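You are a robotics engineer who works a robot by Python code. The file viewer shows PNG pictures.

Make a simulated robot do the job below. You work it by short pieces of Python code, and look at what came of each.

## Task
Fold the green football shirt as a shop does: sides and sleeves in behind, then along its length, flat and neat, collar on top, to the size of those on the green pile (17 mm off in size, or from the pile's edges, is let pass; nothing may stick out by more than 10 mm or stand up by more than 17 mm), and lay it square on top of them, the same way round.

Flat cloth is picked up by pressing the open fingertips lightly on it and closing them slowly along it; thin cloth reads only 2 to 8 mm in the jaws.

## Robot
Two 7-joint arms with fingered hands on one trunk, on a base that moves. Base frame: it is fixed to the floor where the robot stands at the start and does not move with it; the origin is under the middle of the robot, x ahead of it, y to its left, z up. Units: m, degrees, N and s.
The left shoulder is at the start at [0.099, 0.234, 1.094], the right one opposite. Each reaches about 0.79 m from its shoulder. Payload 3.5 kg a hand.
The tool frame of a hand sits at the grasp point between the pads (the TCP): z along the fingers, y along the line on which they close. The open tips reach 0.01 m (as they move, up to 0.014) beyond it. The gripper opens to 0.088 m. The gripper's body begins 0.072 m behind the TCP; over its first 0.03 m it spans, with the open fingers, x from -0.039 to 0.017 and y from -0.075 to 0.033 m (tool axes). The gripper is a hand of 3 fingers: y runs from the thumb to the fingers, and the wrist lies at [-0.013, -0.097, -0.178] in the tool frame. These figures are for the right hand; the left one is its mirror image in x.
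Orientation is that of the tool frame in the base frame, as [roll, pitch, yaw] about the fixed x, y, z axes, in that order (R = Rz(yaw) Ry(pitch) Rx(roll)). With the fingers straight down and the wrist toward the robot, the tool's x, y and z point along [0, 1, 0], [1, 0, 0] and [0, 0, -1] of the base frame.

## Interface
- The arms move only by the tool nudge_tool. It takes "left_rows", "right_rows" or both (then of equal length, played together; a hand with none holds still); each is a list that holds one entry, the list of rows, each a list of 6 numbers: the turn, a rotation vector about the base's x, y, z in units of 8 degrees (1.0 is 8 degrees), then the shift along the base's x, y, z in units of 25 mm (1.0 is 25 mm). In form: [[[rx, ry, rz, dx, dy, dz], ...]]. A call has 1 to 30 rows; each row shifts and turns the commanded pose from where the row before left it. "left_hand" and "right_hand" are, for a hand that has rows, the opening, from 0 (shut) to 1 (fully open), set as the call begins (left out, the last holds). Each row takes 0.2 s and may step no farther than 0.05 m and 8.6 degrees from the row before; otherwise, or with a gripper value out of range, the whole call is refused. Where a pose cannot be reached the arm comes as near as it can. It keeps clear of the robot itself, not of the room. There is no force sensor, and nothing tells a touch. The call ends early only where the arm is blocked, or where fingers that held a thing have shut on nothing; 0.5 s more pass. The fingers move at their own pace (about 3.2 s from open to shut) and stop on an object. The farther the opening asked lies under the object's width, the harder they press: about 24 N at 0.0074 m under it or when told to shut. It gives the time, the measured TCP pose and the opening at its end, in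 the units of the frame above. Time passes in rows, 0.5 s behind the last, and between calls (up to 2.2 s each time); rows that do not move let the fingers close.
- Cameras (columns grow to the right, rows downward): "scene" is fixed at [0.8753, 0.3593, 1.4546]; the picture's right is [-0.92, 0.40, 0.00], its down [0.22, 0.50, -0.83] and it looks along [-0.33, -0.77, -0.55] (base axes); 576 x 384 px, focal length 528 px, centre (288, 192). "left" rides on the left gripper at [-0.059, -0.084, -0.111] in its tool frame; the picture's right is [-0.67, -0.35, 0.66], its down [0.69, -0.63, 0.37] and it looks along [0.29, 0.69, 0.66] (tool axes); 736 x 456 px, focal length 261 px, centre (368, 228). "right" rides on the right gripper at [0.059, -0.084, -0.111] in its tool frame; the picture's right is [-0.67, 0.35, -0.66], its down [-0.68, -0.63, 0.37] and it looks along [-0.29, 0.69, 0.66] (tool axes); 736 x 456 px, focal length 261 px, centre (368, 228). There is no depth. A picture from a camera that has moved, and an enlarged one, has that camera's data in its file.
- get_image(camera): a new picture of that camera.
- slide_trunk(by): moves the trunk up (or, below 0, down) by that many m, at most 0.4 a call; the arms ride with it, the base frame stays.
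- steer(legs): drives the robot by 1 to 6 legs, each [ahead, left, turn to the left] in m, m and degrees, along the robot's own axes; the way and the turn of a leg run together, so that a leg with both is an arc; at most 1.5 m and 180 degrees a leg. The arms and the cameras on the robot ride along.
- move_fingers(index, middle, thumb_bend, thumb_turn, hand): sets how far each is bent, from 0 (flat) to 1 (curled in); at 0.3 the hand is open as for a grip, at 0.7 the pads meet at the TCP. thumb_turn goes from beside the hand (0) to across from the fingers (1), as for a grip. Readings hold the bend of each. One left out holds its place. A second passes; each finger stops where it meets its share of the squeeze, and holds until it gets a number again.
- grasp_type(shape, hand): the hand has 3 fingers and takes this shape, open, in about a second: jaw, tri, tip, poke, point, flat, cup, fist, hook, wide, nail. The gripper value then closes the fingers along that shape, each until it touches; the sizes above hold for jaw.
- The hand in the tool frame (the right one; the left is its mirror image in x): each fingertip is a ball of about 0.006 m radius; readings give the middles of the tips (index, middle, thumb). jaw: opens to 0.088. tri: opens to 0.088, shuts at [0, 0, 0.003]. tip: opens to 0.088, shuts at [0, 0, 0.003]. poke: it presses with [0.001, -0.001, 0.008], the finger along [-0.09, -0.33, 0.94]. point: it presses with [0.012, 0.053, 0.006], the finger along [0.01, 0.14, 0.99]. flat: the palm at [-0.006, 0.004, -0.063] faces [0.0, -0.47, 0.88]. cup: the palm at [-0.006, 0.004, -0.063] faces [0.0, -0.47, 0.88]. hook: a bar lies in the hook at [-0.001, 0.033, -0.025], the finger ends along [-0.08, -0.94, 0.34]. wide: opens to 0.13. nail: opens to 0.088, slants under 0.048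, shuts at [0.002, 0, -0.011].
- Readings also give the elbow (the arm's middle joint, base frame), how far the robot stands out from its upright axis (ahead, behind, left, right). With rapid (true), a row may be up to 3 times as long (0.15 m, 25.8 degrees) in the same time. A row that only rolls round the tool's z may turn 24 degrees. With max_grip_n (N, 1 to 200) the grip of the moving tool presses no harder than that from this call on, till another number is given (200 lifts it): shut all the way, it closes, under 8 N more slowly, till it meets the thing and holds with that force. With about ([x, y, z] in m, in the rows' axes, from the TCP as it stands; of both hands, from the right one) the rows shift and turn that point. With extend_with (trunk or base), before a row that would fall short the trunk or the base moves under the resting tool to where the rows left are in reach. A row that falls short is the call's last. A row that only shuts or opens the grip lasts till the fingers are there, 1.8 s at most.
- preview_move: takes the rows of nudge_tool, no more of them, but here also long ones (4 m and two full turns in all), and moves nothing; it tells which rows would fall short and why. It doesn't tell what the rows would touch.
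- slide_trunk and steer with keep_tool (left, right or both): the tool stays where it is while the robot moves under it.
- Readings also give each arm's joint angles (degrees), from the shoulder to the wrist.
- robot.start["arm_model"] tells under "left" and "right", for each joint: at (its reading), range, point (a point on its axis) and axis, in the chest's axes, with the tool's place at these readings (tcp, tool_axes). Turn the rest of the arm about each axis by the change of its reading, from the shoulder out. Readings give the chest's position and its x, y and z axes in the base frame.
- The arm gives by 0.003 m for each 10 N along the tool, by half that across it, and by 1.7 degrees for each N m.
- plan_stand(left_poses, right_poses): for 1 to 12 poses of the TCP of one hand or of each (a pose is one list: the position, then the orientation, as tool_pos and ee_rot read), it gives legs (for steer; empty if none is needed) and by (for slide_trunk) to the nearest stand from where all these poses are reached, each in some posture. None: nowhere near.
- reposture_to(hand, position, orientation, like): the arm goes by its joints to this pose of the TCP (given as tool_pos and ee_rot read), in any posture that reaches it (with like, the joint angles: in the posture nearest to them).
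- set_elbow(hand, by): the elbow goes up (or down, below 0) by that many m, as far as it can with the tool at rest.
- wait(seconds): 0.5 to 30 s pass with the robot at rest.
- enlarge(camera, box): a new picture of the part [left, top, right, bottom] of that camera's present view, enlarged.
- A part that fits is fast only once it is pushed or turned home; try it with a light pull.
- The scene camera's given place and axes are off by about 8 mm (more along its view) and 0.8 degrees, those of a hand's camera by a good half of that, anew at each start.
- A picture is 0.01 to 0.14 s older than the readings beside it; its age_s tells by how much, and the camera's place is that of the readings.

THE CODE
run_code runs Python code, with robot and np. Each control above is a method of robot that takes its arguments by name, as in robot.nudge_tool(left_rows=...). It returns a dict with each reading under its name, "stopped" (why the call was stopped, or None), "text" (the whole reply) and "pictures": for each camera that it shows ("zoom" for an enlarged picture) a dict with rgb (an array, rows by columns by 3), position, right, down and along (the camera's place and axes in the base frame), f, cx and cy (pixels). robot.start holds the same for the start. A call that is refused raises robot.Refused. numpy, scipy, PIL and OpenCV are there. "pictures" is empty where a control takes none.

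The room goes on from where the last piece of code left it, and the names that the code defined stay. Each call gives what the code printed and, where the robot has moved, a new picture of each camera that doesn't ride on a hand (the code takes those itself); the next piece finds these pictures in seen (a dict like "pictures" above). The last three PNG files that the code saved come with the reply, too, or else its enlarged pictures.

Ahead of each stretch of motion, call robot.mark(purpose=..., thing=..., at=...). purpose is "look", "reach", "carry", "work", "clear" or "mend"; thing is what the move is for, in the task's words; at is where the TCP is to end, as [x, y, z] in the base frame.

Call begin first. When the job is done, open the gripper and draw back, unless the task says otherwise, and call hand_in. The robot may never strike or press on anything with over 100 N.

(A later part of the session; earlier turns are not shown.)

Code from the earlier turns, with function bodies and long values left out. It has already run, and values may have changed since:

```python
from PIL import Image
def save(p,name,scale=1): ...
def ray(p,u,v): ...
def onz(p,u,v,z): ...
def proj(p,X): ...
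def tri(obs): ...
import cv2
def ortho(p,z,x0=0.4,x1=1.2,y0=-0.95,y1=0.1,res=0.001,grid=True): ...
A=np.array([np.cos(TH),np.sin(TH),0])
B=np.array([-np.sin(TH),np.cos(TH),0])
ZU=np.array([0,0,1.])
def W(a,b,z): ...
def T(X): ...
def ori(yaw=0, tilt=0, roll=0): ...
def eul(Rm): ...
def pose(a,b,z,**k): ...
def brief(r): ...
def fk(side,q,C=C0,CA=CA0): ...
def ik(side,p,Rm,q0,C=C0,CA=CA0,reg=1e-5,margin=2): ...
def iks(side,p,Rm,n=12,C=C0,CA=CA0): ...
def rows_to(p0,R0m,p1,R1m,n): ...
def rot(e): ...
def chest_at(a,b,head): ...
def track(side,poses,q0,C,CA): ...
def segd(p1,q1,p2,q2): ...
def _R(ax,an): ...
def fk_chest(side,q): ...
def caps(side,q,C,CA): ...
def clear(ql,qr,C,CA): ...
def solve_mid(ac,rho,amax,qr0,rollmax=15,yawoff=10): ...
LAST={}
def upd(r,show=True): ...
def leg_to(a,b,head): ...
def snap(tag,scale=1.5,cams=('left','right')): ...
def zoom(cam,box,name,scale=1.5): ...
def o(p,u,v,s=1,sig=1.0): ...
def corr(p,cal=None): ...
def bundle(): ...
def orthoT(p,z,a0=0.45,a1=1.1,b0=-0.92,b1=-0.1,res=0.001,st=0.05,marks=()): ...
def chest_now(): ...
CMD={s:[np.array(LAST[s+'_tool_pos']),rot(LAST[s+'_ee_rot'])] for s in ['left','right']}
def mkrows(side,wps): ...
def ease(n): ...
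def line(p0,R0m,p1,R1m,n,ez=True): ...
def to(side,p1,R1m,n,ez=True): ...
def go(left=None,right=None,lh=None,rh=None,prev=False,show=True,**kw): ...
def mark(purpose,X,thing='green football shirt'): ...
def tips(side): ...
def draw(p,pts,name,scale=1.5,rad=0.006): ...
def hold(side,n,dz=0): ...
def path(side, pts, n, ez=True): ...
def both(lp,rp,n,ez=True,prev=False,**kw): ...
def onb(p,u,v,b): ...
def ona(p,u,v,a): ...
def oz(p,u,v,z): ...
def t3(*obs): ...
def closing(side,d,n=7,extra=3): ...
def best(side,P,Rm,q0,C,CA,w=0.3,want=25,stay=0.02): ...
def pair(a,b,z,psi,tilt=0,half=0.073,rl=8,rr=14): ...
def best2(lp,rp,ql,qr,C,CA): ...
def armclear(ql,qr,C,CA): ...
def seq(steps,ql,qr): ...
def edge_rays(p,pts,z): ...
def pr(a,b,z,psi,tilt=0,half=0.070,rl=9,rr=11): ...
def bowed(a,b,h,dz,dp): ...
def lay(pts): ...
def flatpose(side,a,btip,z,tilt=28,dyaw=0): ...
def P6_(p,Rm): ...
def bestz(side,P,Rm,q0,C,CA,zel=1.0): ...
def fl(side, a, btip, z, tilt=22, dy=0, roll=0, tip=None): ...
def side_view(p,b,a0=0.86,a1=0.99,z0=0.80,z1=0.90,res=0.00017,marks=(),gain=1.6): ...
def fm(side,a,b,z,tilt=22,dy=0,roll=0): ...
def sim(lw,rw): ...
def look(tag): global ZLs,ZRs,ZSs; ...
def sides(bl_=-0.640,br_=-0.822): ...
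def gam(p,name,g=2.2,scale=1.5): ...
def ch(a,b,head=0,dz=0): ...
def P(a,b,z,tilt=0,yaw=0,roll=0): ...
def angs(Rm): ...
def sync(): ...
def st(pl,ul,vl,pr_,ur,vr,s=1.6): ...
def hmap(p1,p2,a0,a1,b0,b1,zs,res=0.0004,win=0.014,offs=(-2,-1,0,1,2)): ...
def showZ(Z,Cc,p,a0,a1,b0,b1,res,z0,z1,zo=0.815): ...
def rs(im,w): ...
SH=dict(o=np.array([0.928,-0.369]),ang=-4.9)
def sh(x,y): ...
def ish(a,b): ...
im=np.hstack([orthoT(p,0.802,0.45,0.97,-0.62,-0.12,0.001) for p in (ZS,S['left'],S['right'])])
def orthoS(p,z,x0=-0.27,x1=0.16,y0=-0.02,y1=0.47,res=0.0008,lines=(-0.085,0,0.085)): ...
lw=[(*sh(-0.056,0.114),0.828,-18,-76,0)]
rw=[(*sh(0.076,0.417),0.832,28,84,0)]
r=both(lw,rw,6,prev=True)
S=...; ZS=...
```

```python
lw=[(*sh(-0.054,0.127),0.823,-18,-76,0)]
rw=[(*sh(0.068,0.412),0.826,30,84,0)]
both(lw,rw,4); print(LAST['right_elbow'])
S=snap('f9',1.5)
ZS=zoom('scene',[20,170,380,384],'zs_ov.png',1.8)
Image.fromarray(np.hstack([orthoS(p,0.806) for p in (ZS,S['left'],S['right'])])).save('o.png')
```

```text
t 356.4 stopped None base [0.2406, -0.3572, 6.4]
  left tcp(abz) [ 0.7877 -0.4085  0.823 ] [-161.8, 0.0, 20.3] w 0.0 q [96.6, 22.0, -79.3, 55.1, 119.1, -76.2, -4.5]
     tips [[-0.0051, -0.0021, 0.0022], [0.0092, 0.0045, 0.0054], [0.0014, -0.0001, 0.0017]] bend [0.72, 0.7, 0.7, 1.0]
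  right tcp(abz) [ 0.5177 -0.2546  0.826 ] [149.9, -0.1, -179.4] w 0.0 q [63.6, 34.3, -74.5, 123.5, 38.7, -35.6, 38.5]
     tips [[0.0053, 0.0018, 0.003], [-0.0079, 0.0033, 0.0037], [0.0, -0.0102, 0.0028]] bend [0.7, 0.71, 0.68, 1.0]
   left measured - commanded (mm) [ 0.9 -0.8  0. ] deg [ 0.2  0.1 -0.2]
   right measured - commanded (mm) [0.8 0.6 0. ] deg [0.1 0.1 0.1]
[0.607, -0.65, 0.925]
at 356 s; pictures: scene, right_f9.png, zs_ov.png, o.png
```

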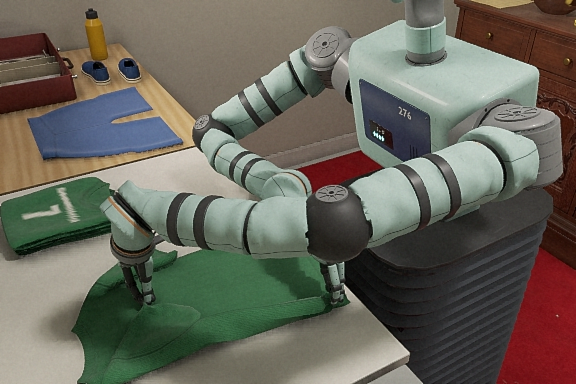

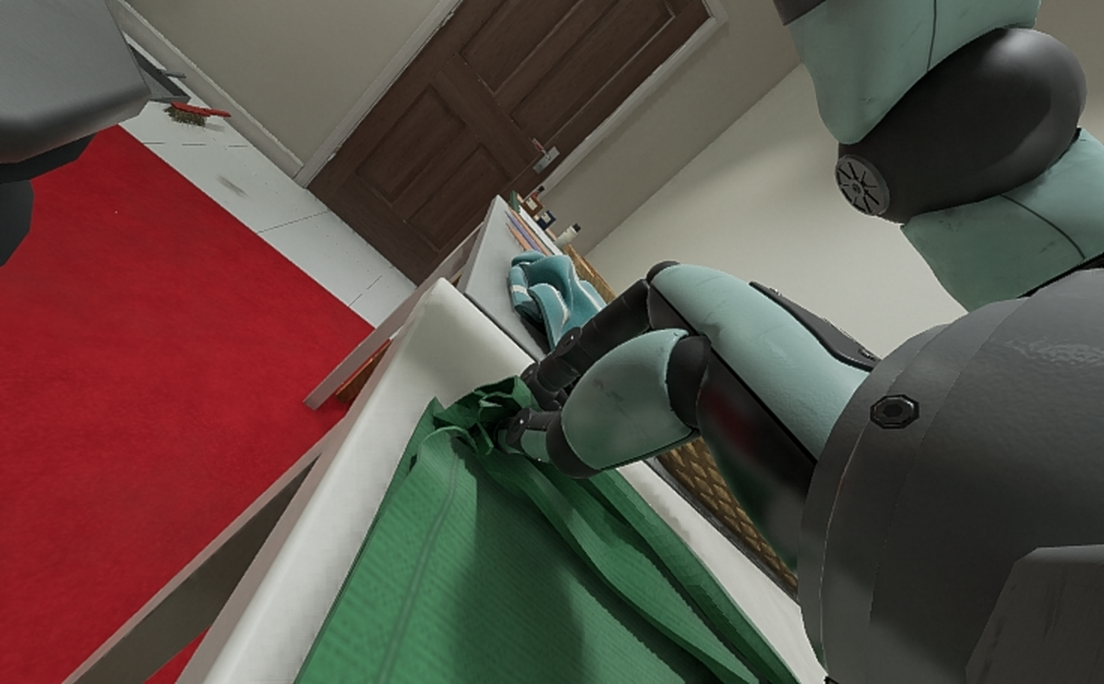

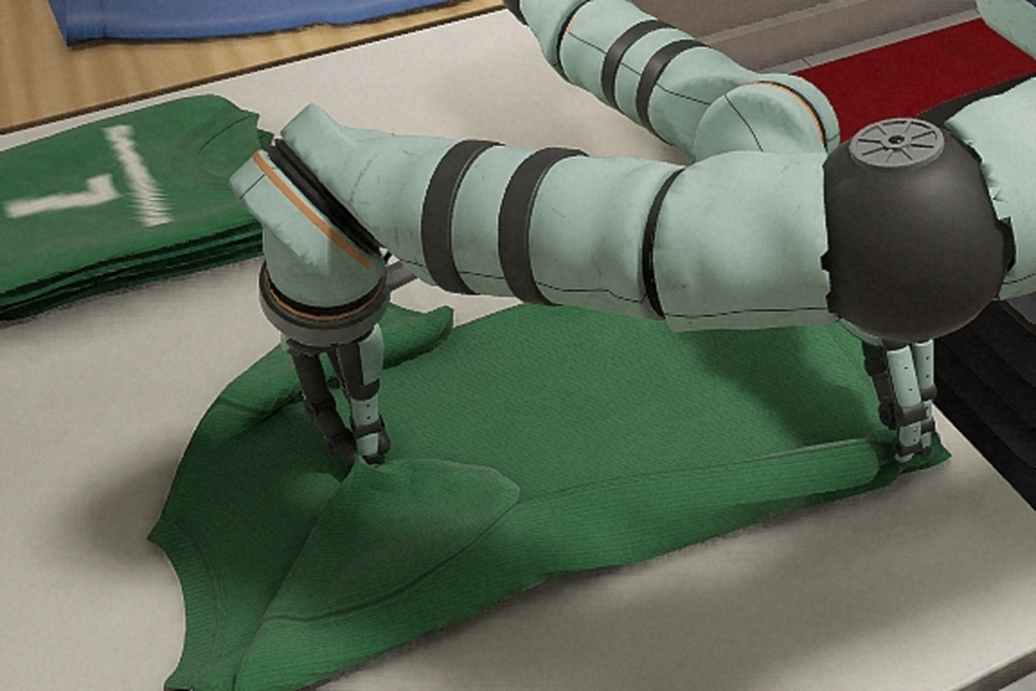

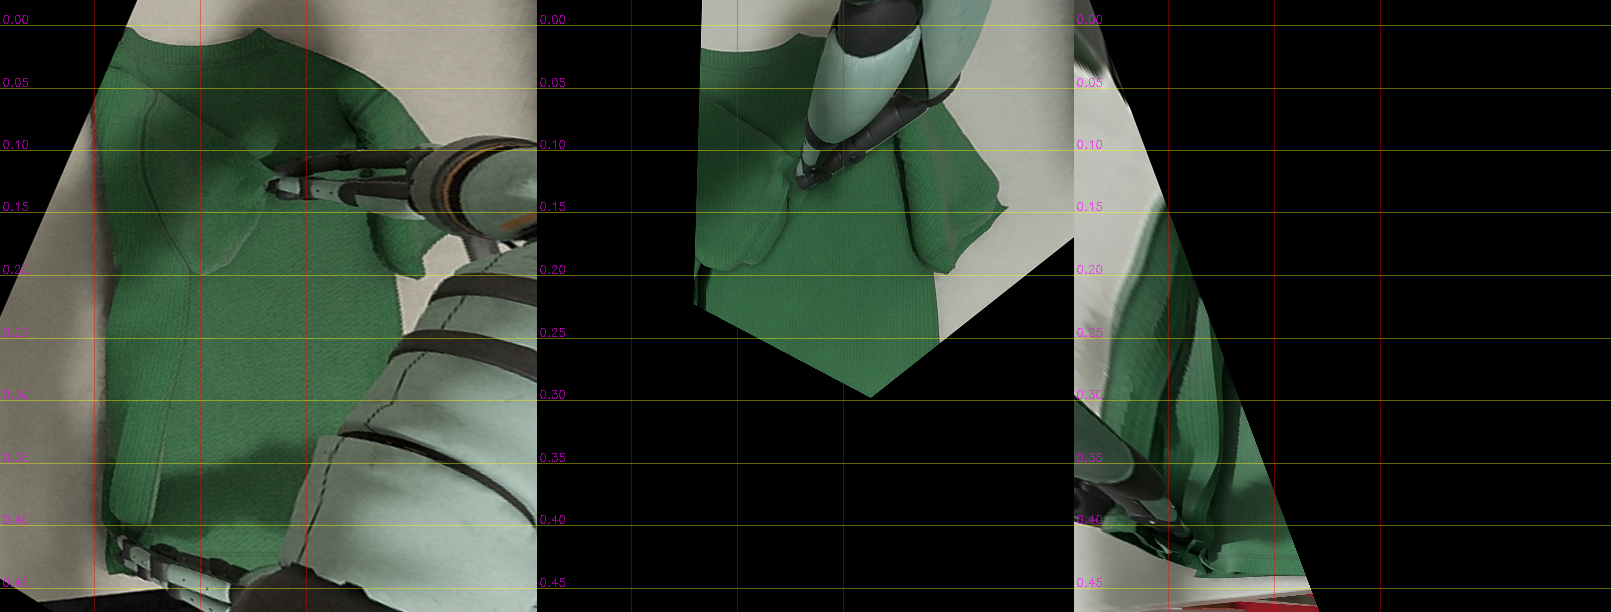

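```python
mark('clear',W(*sh(0.0,0.415),0.87))
both(None,[(*sh(0.052,0.413),0.830,16,84,0)],4,rh=0.32,show=False)
both(None,[(*sh(0.02,0.414),0.832,8,84,0),(*sh(-0.005,0.415),0.845,4,84,0),(*sh(-0.02,0.41),0.885,0,84,0)],7)
S=snap('f10',1.5)
ZS=zoom('scene',[20,170,380,384],'zs_ov.png',1.8)
Image.fromarray(np.hstack([orthoS(p,0.806) for p in (ZS,S['left'],S['right'])])).save('o.png')
```

```text
t 359.7 stopped None base [0.2406, -0.3572, 6.4]
  left tcp(abz) [ 0.788  -0.4085  0.8223] [-161.7, 0.0, 20.2] w 0.0 q [96.4, 21.7, -79.3, 54.6, 119.1, -76.1, -4.9]
     tips [[-0.0045, -0.0034, 0.0024], [0.0092, 0.0045, 0.0054], [0.0014, -0.0001, 0.0017]] bend [0.72, 0.7, 0.7, 1.0]
  right tcp(abz) [ 0.5101 -0.3424  0.8849] [180.0, -0.2, -179.6] w 0.0294 q [95.5, 45.2, -79.4, 134.5, 81.8, -59.7, 49.7]
     tips [[0.0048, 0.0201, 0.0027], [-0.0101, 0.0196, 0.0023], [0.0006, -0.0214, 0.0023]] bend [0.58, 0.58, 0.57, 1.0]
   right measured - commanded (mm) [ 0.8  0.4 -0.1] deg [-0.   0.2 -0.1]
at 360 s; pictures: scene, right_f10.png, zs_ov.png, o.png
```

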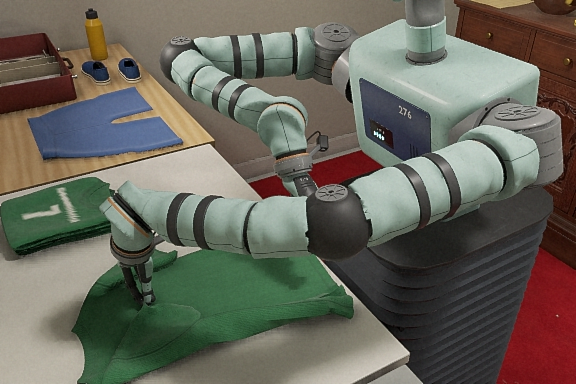

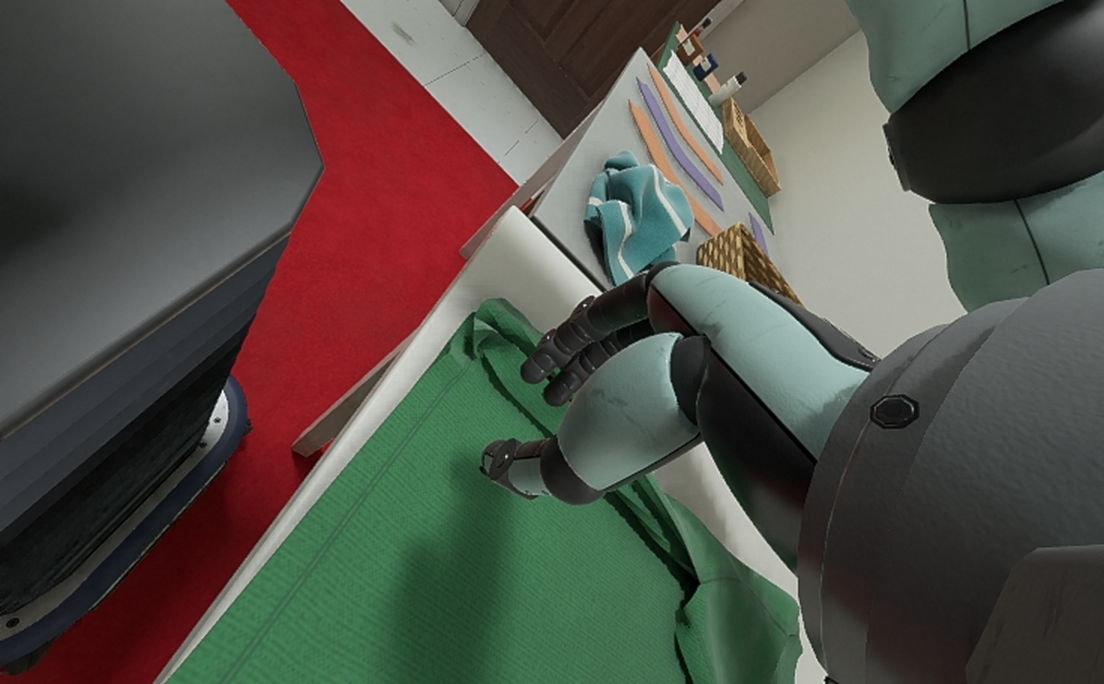

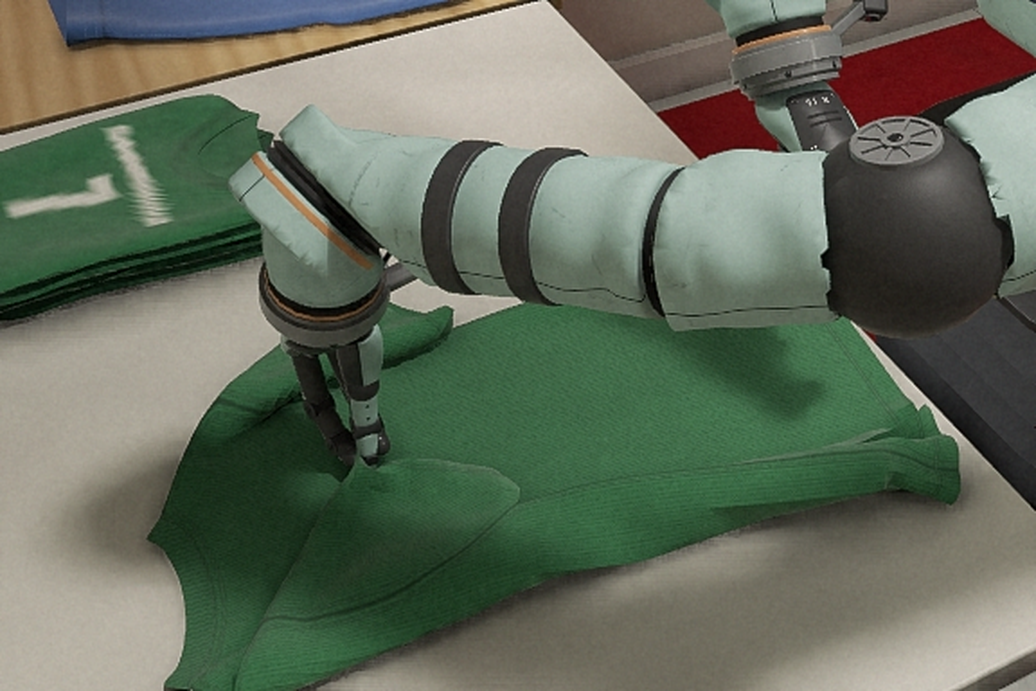

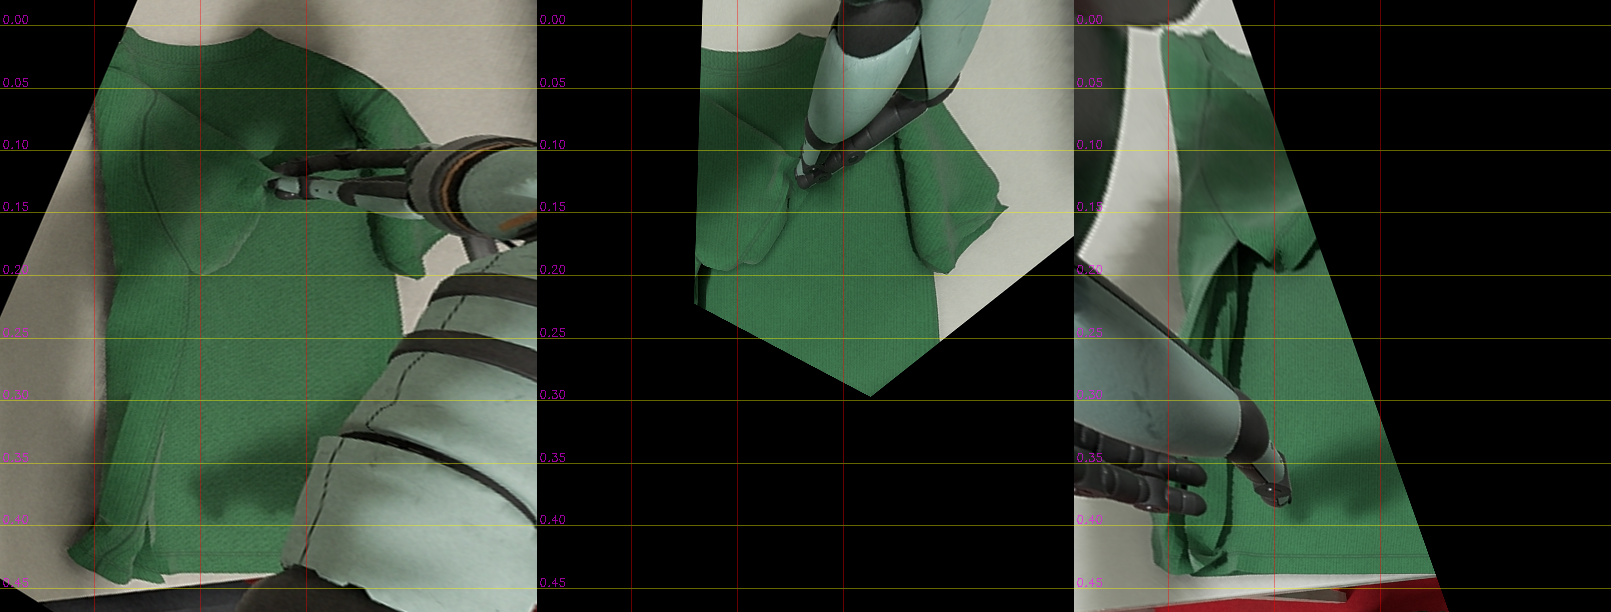

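```python
ZR2=zoom('right',[280,185,400,285],'zr2.png',1.5)
ZR3=zoom('right',[370,270,540,440],'zr3.png',1.3)
ZS2=zoom('scene',[260,270,370,340],'zs2.png',1.8)
```

```text
at 360 s; pictures: zr2.png, zr3.png, zs2.png
```

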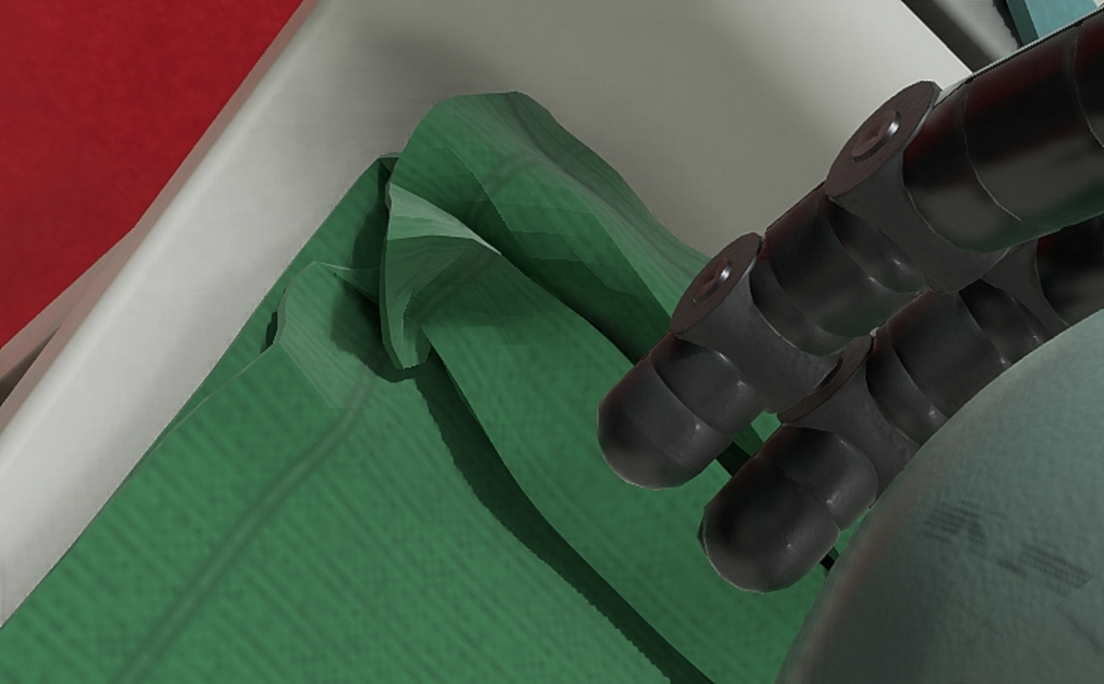

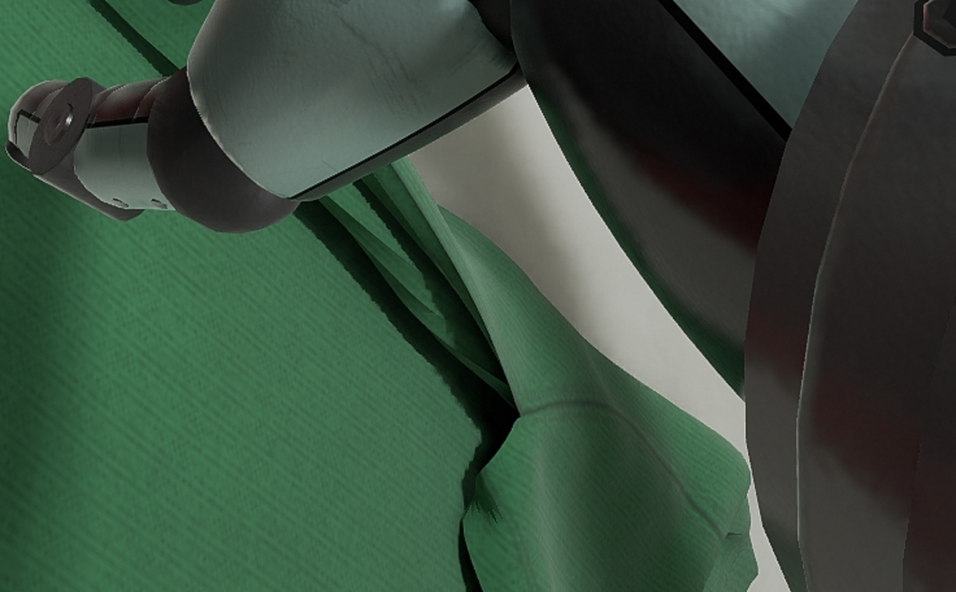

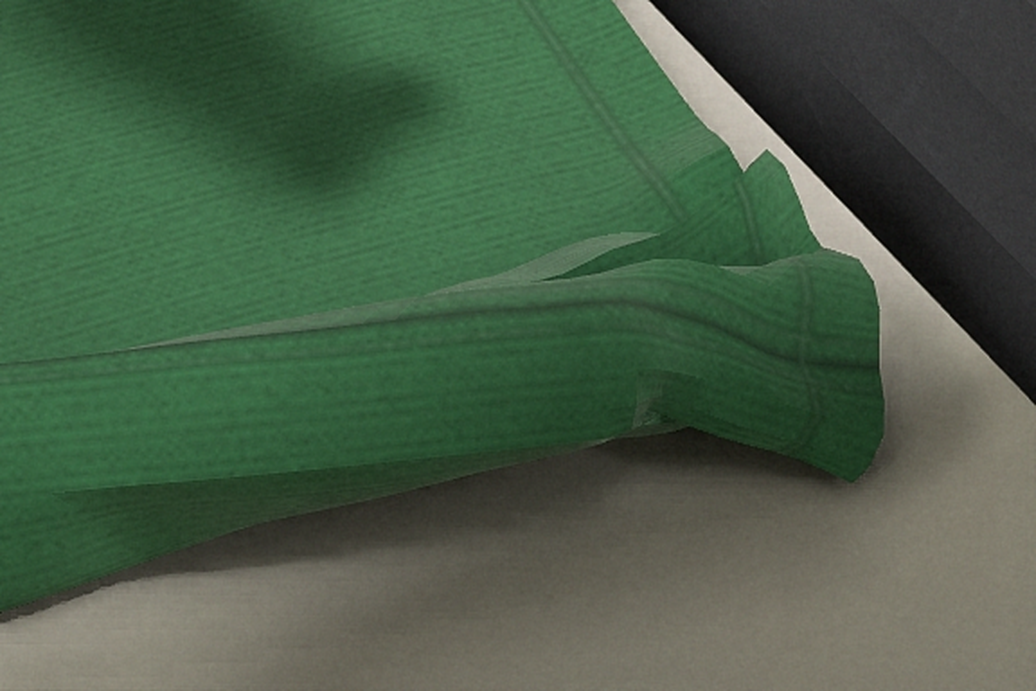

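```python
for nm,(a,b,c,d) in {'seam end':(878,368,515,95),'seam stitch':(808,362,552,152),'inner fold end':(767,150,405,365),'wall inner end':(820,247,392,185)}.items():
    X,res=t3((ZS2,a/1.8,b/1.8),(ZR2,c/1.5,d/1.5)); print(nm,np.round(X,4),ish(*X[:2]),np.round(res,1).tolist())
X,res=t3((ZS,520/1.8,502/1.8),(ZR3,520/1.3,413/1.3)); print('armpit',np.round(X,4),ish(*X[:2]),res)
for u,v in [(720,335),(620,308),(450,320),(250,342)]: print([ (z,ish(*oz(ZS2,u/1.8,v/1.8,z)[:2]).tolist()) for z in (0.82,0.83)])
```

```text
seam end [ 0.4979 -0.232   0.8115] [0.089  0.4335] [[-3.2, 0.6], [-1.7, -4.2]]
seam stitch [ 0.5076 -0.238   0.8128] [0.0841 0.4232] [[-0.1, 0.0], [-0.1, -0.2]]
inner fold end [ 0.4948 -0.2845  0.8186] [0.0365 0.4308] [[-26.1, 1.6], [-17.0, -41.1]]
wall inner end [ 0.4892 -0.2614  0.8117] [0.0588 0.4389] [[-2.4, 0.4], [-1.4, -3.5]]
armpit [ 0.7279 -0.3269  0.82  ] [0.0199 0.1945] [[-0.7, -0.5], [-1.5, -2.1]]
[(0.82, [0.0784, 0.4084]), (0.83, [0.087, 0.4032])]
[(0.82, [0.0656, 0.3954]), (0.83, [0.0744, 0.3904])]
[(0.82, [0.0564, 0.3667]), (0.83, [0.0654, 0.3622])]
[(0.82, [0.0474, 0.3325]), (0.83, [0.0566, 0.3285])]
at 360 s; pictures: none, as the robot has not moved
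```

```python
mark('mend',W(*sh(0.084,0.416),0.816))
both(None,[(*sh(0.05,0.414),0.865,-3,84,0),(*sh(0.084,0.416),0.84,-6,84,0),(*sh(0.084,0.416),0.816,-6,84,0)],9,rh=0.38,show=False)
print([ (ish(*T(t)[:2]).tolist(),round(T(t)[2],4)) for t in tips('right')])
za=zoom('right',[250,235,380,335],'za.png',1.3)
go(right=hold('right',9),rh=0,show=False)
print(LAST['right_fingertips'],LAST['right_bend'])
both(None,[(*sh(0.083,0.416),0.835,0,84,0),(*sh(0.066,0.418),0.862,10,84,0)],6)
S=snap('f11',1.5,cams=('right',))
ZS=zoom('scene',[180,260,380,370],'zs_ov.png',1.8)
```

```text
[([0.1063, 0.4204], np.float64(0.8098)), ([0.1075, 0.4055], np.float64(0.8099)), ([0.0616, 0.4156], np.float64(0.8165))]
[[0.0048, 0.0044, 0.0038], [-0.0096, 0.0015, 0.005], [-0.0004, -0.0063, 0.0039]] [0.69, 0.7, 0.7, 1.0]
t 367.7 stopped None base [0.2406, -0.3572, 6.4]
  left tcp(abz) [ 0.7881 -0.4082  0.8225] [-161.7, 0.0, 20.3] w 0.0 q [96.4, 21.7, -79.3, 54.6, 119.1, -76.1, -4.9]
     tips [[-0.0045, -0.0034, 0.0024], [0.0092, 0.0045, 0.0054], [0.0014, -0.0001, 0.0017]] bend [0.72, 0.7, 0.7, 1.0]
  right tcp(abz) [ 0.5118 -0.256   0.8625] [169.9, 0.0, -179.6] w 0.0 q [88.5, 30.9, -79.2, 124.4, 64.2, -55.9, 53.8]
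     tips [[0.0048, 0.0044, 0.0038], [-0.0086, 0.0011, 0.0047], [-0.0004, -0.0063, 0.0039]] bend [0.69, 0.71, 0.7, 1.0]
   right measured - commanded (mm) [1.  0.5 0.5] deg [ 0.1  0.  -0.1]
at 368 s; pictures: scene, za.png, right_f11.png, zs_ov.png
```

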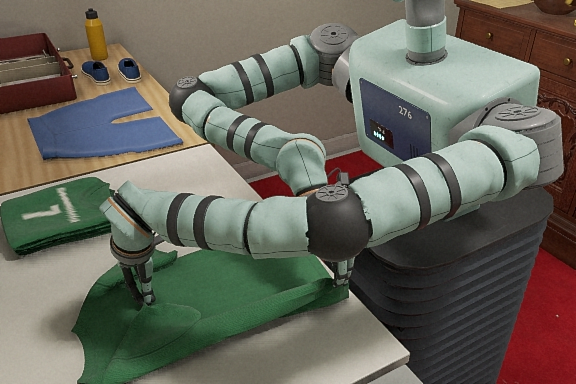

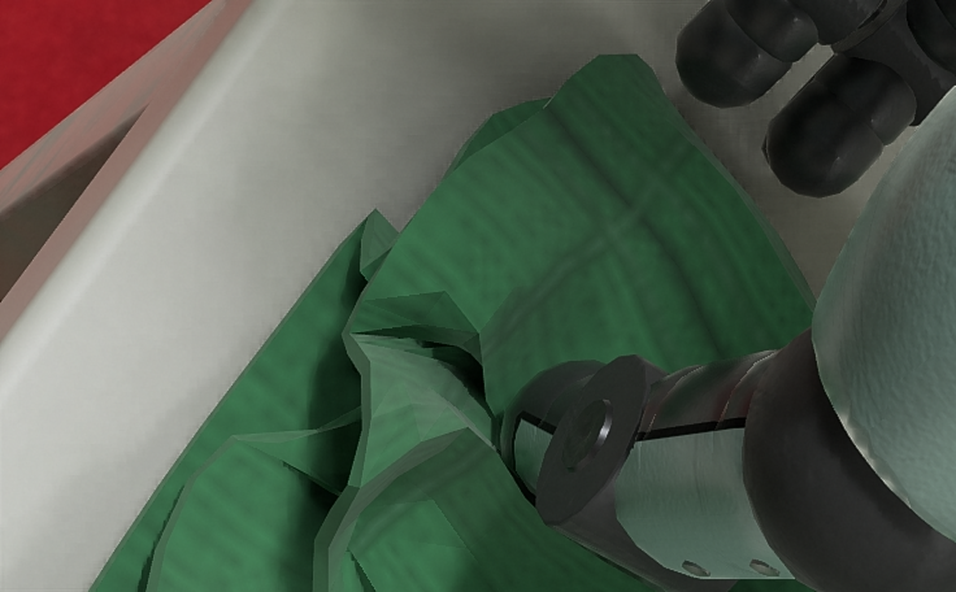

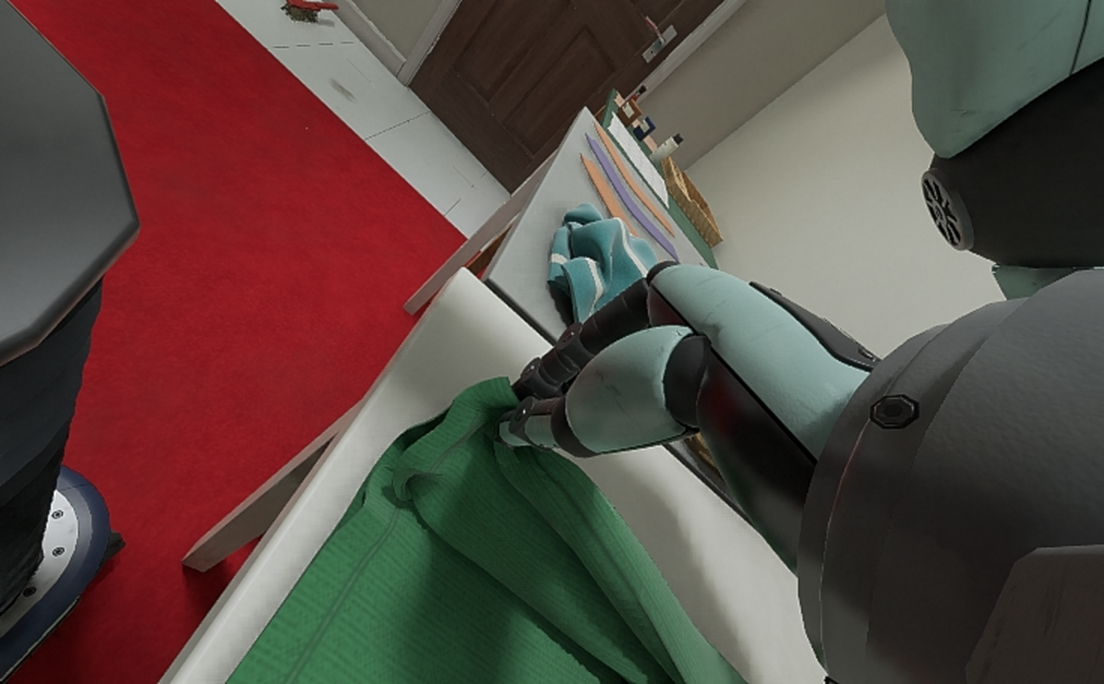

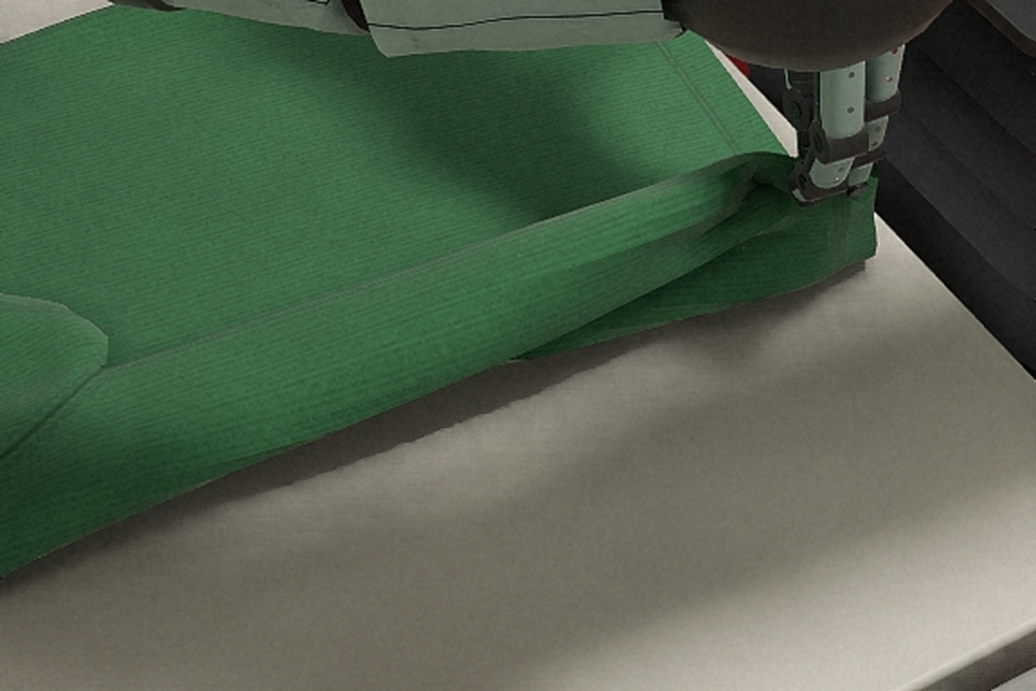

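```python
lw=[(*sh(0.0,0.122),0.885,-8,-75,0),(*sh(0.085,0.118),0.925,0,-72,0),(*sh(0.17,0.118),0.895,6,-70,0)]
rw=[(*sh(0.085,0.418),0.864,4,84,0),(*sh(0.11,0.418),0.858,-4,84,0),(*sh(0.136,0.418),0.842,-14,84,0)]
r=both(lw,rw,12,prev=True)
if 'every row is in reach' in r['text']:
    mark('mend',W(*rw[-1][:3]))
    both(lw,rw,12)
    S=snap('f12',1.5)
    ZS=zoom('scene',[20,170,380,384],'zs_ov.png',1.8)
```

```text
every row is in reach
left fingertips at the last pose, as now bent (base frame): [[0.831, -0.092, 0.892], [0.848, -0.092, 0.89], [0.839, -0.092, 0.893]]
right fingertips at the last pose, as now bent (base frame): [[0.532, -0.124, 0.837], [0.546, -0.127, 0.837], [0.537, -0.134, 0.84]]
t 371.2 stopped None base [0.2406, -0.3572, 6.4]
  left tcp(abz) [ 0.8211 -0.1857  0.8946] [174.0, 0.1, 26.7] w 0.0 q [79.8, 60.3, -60.4, 73.6, 135.0, -68.8, -30.2]
     tips [[-0.0045, -0.0034, 0.0024], [0.0095, 0.0039, 0.0037], [0.0014, -0.0001, 0.0017]] bend [0.72, 0.7, 0.7, 1.0]
  right tcp(abz) [ 0.5189 -0.1855  0.8416] [-166.3, -0.2, -179.3] w 0.0 q [106.5, 8.0, -84.3, 93.6, 97.6, -67.4, 45.6]
     tips [[0.0048, 0.0044, 0.0038], [-0.01, 0.0013, 0.0053], [-0.0004, -0.0063, 0.0039]] bend [0.69, 0.71, 0.7, 1.0]
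   left measured - commanded (mm) [ 0.7  0.3 -0.4] deg [-0.   0.1  0.2]
   right measured - commanded (mm) [ 0.5  1.4 -0.4] deg [0.3 0.2 0.2]
at 371 s; pictures: scene, left_f12.png, right_f12.png, zs_ov.png
```

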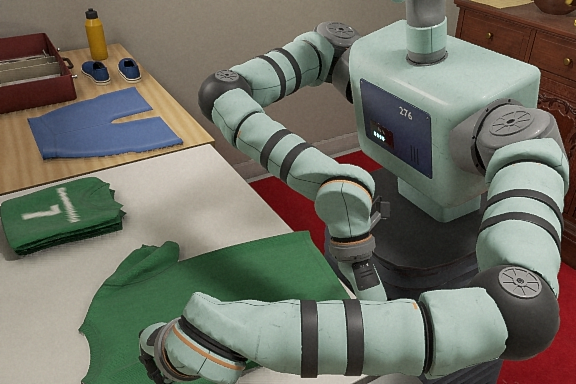

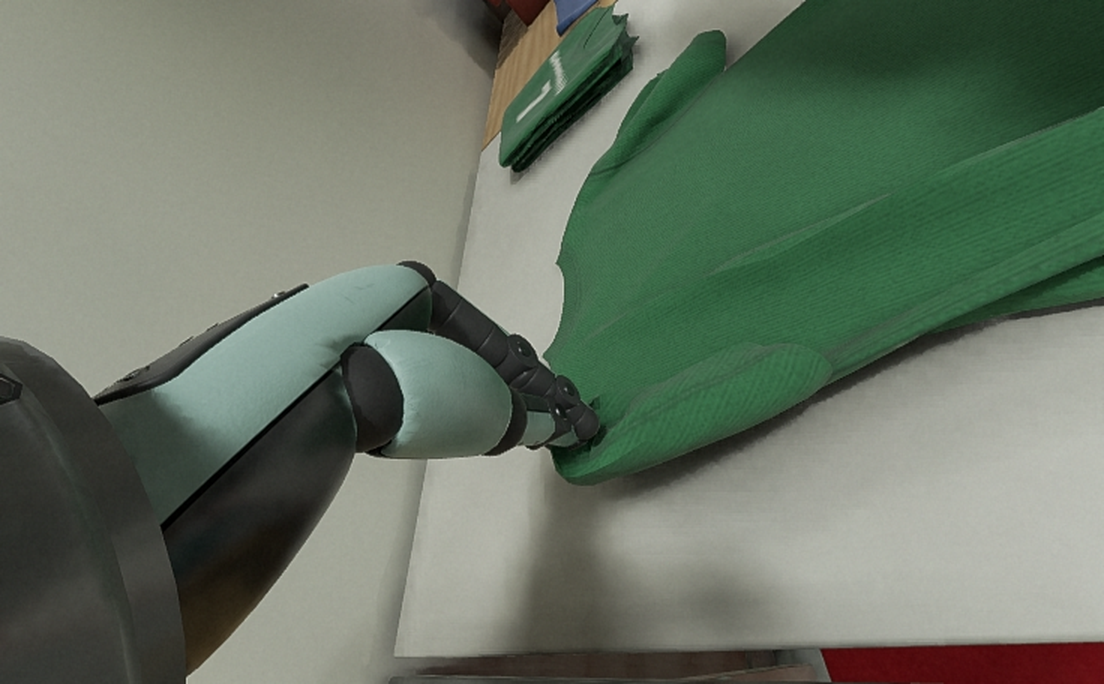

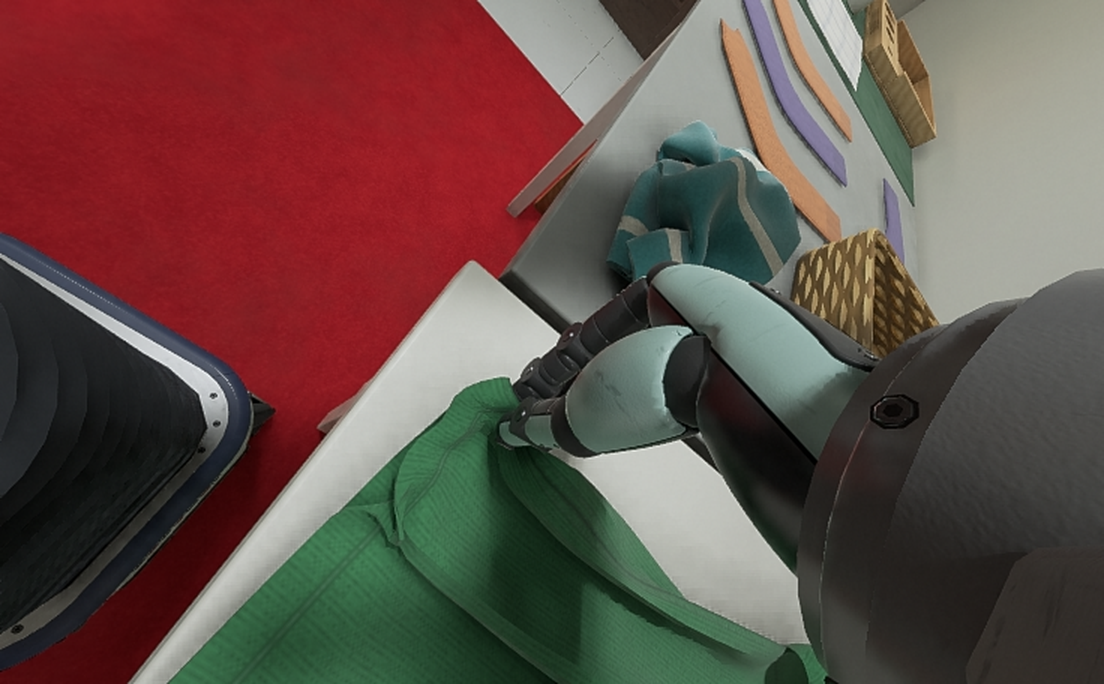

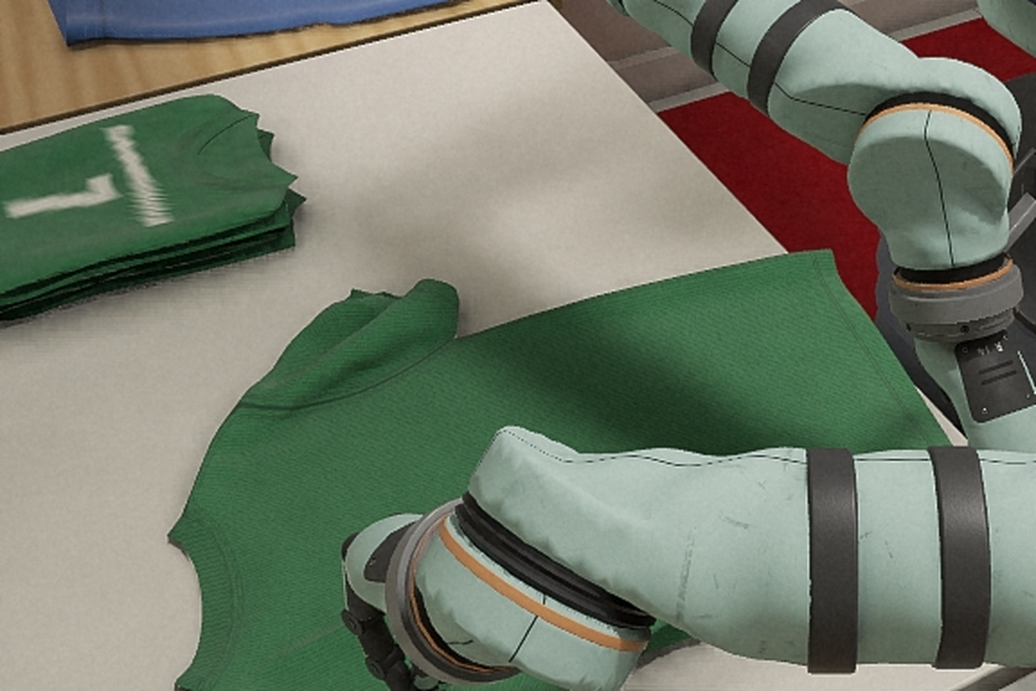

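```python
from PIL import Image
r=robot.get_image(camera='scene'); S=r['pictures']['scene']
Image.fromarray(S['rgb']).resize((1152,768),Image.LANCZOS).save('s.png')
z=zoom('scene',[20,170,380,384],'z.png',1.8)
print(type(z))
x=snap('h')
print(type(x))
for k in ['left_tool_pos','right_tool_pos','left_gripper_width','right_gripper_width','robot x, y, heading','trunk travel left (down, up)']: print(k,LAST[k])
```

```text
<class 'dict'>
<class 'dict'>
left_tool_pos [0.8368, -0.0916, 0.8946]
right_tool_pos [0.5366, -0.1256, 0.8416]
left_gripper_width 0.0
right_gripper_width 0.0
robot x, y, heading [0.2406, -0.3572, 6.4]
trunk travel left (down, up) [-0.165, 0.289]
at 371 s; pictures: z.png, left_h.png, right_h.png
```

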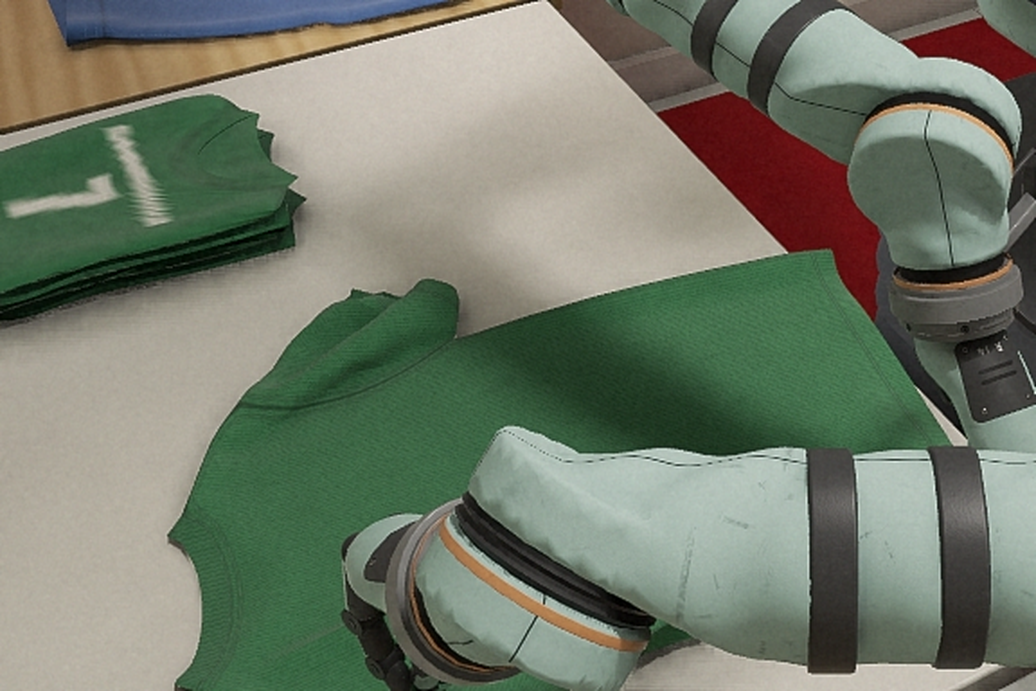

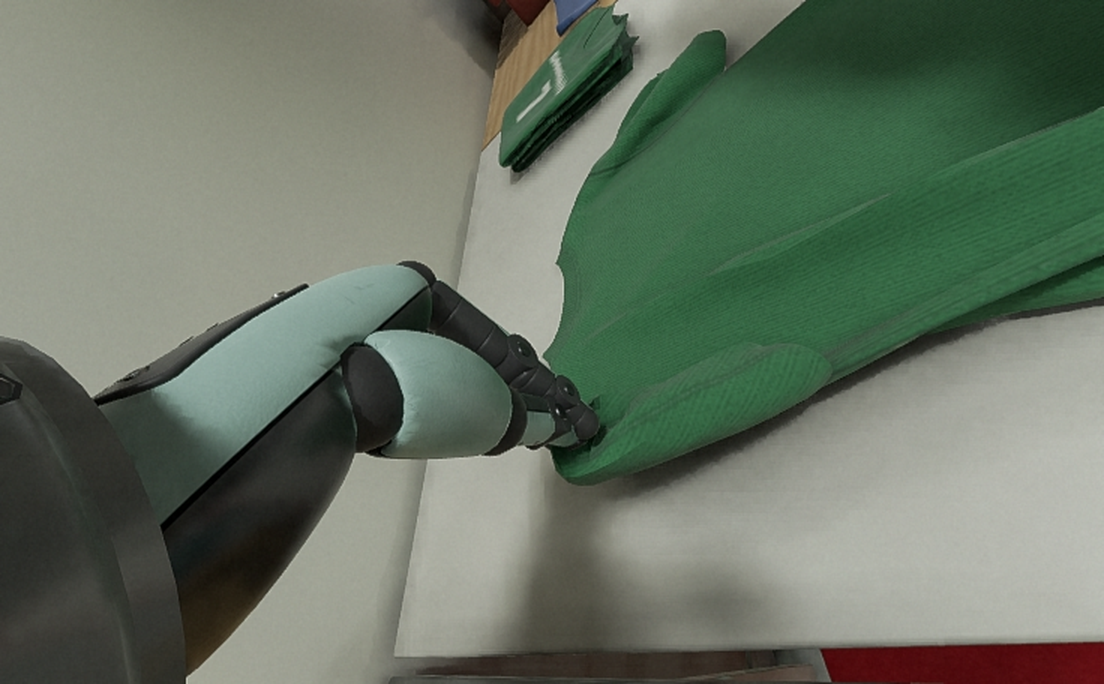

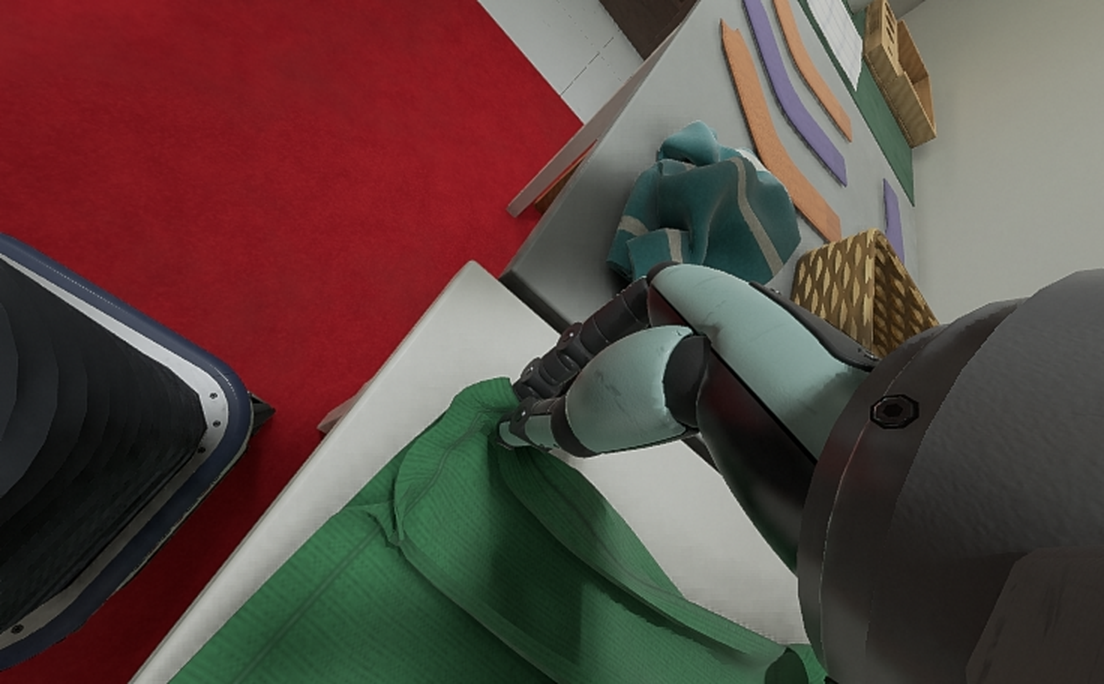

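```python
H=x
print(H.keys())
im=orthoT(S,0.803,a0=0.40,a1=1.1,b0=-0.9,b1=-0.1)
print(type(im))
def sv(im,n):
    if isinstance(im,np.ndarray): Image.fromarray(im).save(n)
    else: im.save(n)
sv(im,'o1.png')
sv(orthoT(H['left'],0.803,a0=0.40,a1=1.1,b0=-0.9,b1=-0.1),'o2.png')
sv(orthoT(H['right'],0.803,a0=0.40,a1=0.8,b0=-0.5,b1=-0.1,res=0.0005),'o3.png')
for nm,(u,v) in dict(Rcollar=(168,538),Lcollar=(176,686),Rhem=(832,250),Rsh=(235,405),Rarm=(457,338)).items():
    print(nm, oz(z,u/1.8,v/1.8,0.803))
print(z['rgb'].shape)
```

```text
dict_keys(['left', 'right'])
Traceback (most recent call last):
  File "code166", line 3, in <module>
    im=orthoT(S,0.803,a0=0.40,a1=1.1,b0=-0.9,b1=-0.1)
  File "code15", line 3, in orthoT
    p=corr(p)
  File "code14", line 37, in corr
    x=(cal or CAL)[p['cam']]; M=np.array([p['right'],p['down'],p['along']],float).T
                   ~^^^^^^^
KeyError: 'cam'
at 371 s; pictures: none, as the robot has not moved
```

```python
S['cam']='scene'
print(z.get('cam'),H['left'].get('cam'))
def sv(im,n):
    if isinstance(im,np.ndarray): Image.fromarray(im).save(n)
    else: im.save(n)
im=orthoT(S,0.803,a0=0.40,a1=1.1,b0=-0.9,b1=-0.1)
print(type(im))
sv(im,'o1.png')
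sv(orthoT(H['left'],0.803,a0=0.40,a1=1.1,b0=-0.9,b1=-0.1),'o2.png')
sv(orthoT(H['right'],0.803,a0=0.40,a1=0.8,b0=-0.5,b1=-0.1,res=0.0005),'o3.png')
for nm,(u,v) in dict(Rcollar=(168,538),Lcollar=(176,686),Rhem=(832,250),Rsh=(235,405),Rarm=(457,338)).items():
    print(nm, oz(z,u/1.8,v/1.8,0.803))
print(z['rgb'].shape)
```

```text
scene left
<class 'numpy.ndarray'>
Rcollar [ 0.9014 -0.4128  0.803 ]
Lcollar [ 0.9182 -0.3115  0.803 ]
Rhem [ 0.4445 -0.4544  0.803 ]
Rsh [ 0.8437 -0.5017  0.803 ]
Rarm [ 0.7044 -0.4943  0.803 ]
(384, 576, 3)
at 371 s; pictures: o1.png, o2.png, o3.png
```

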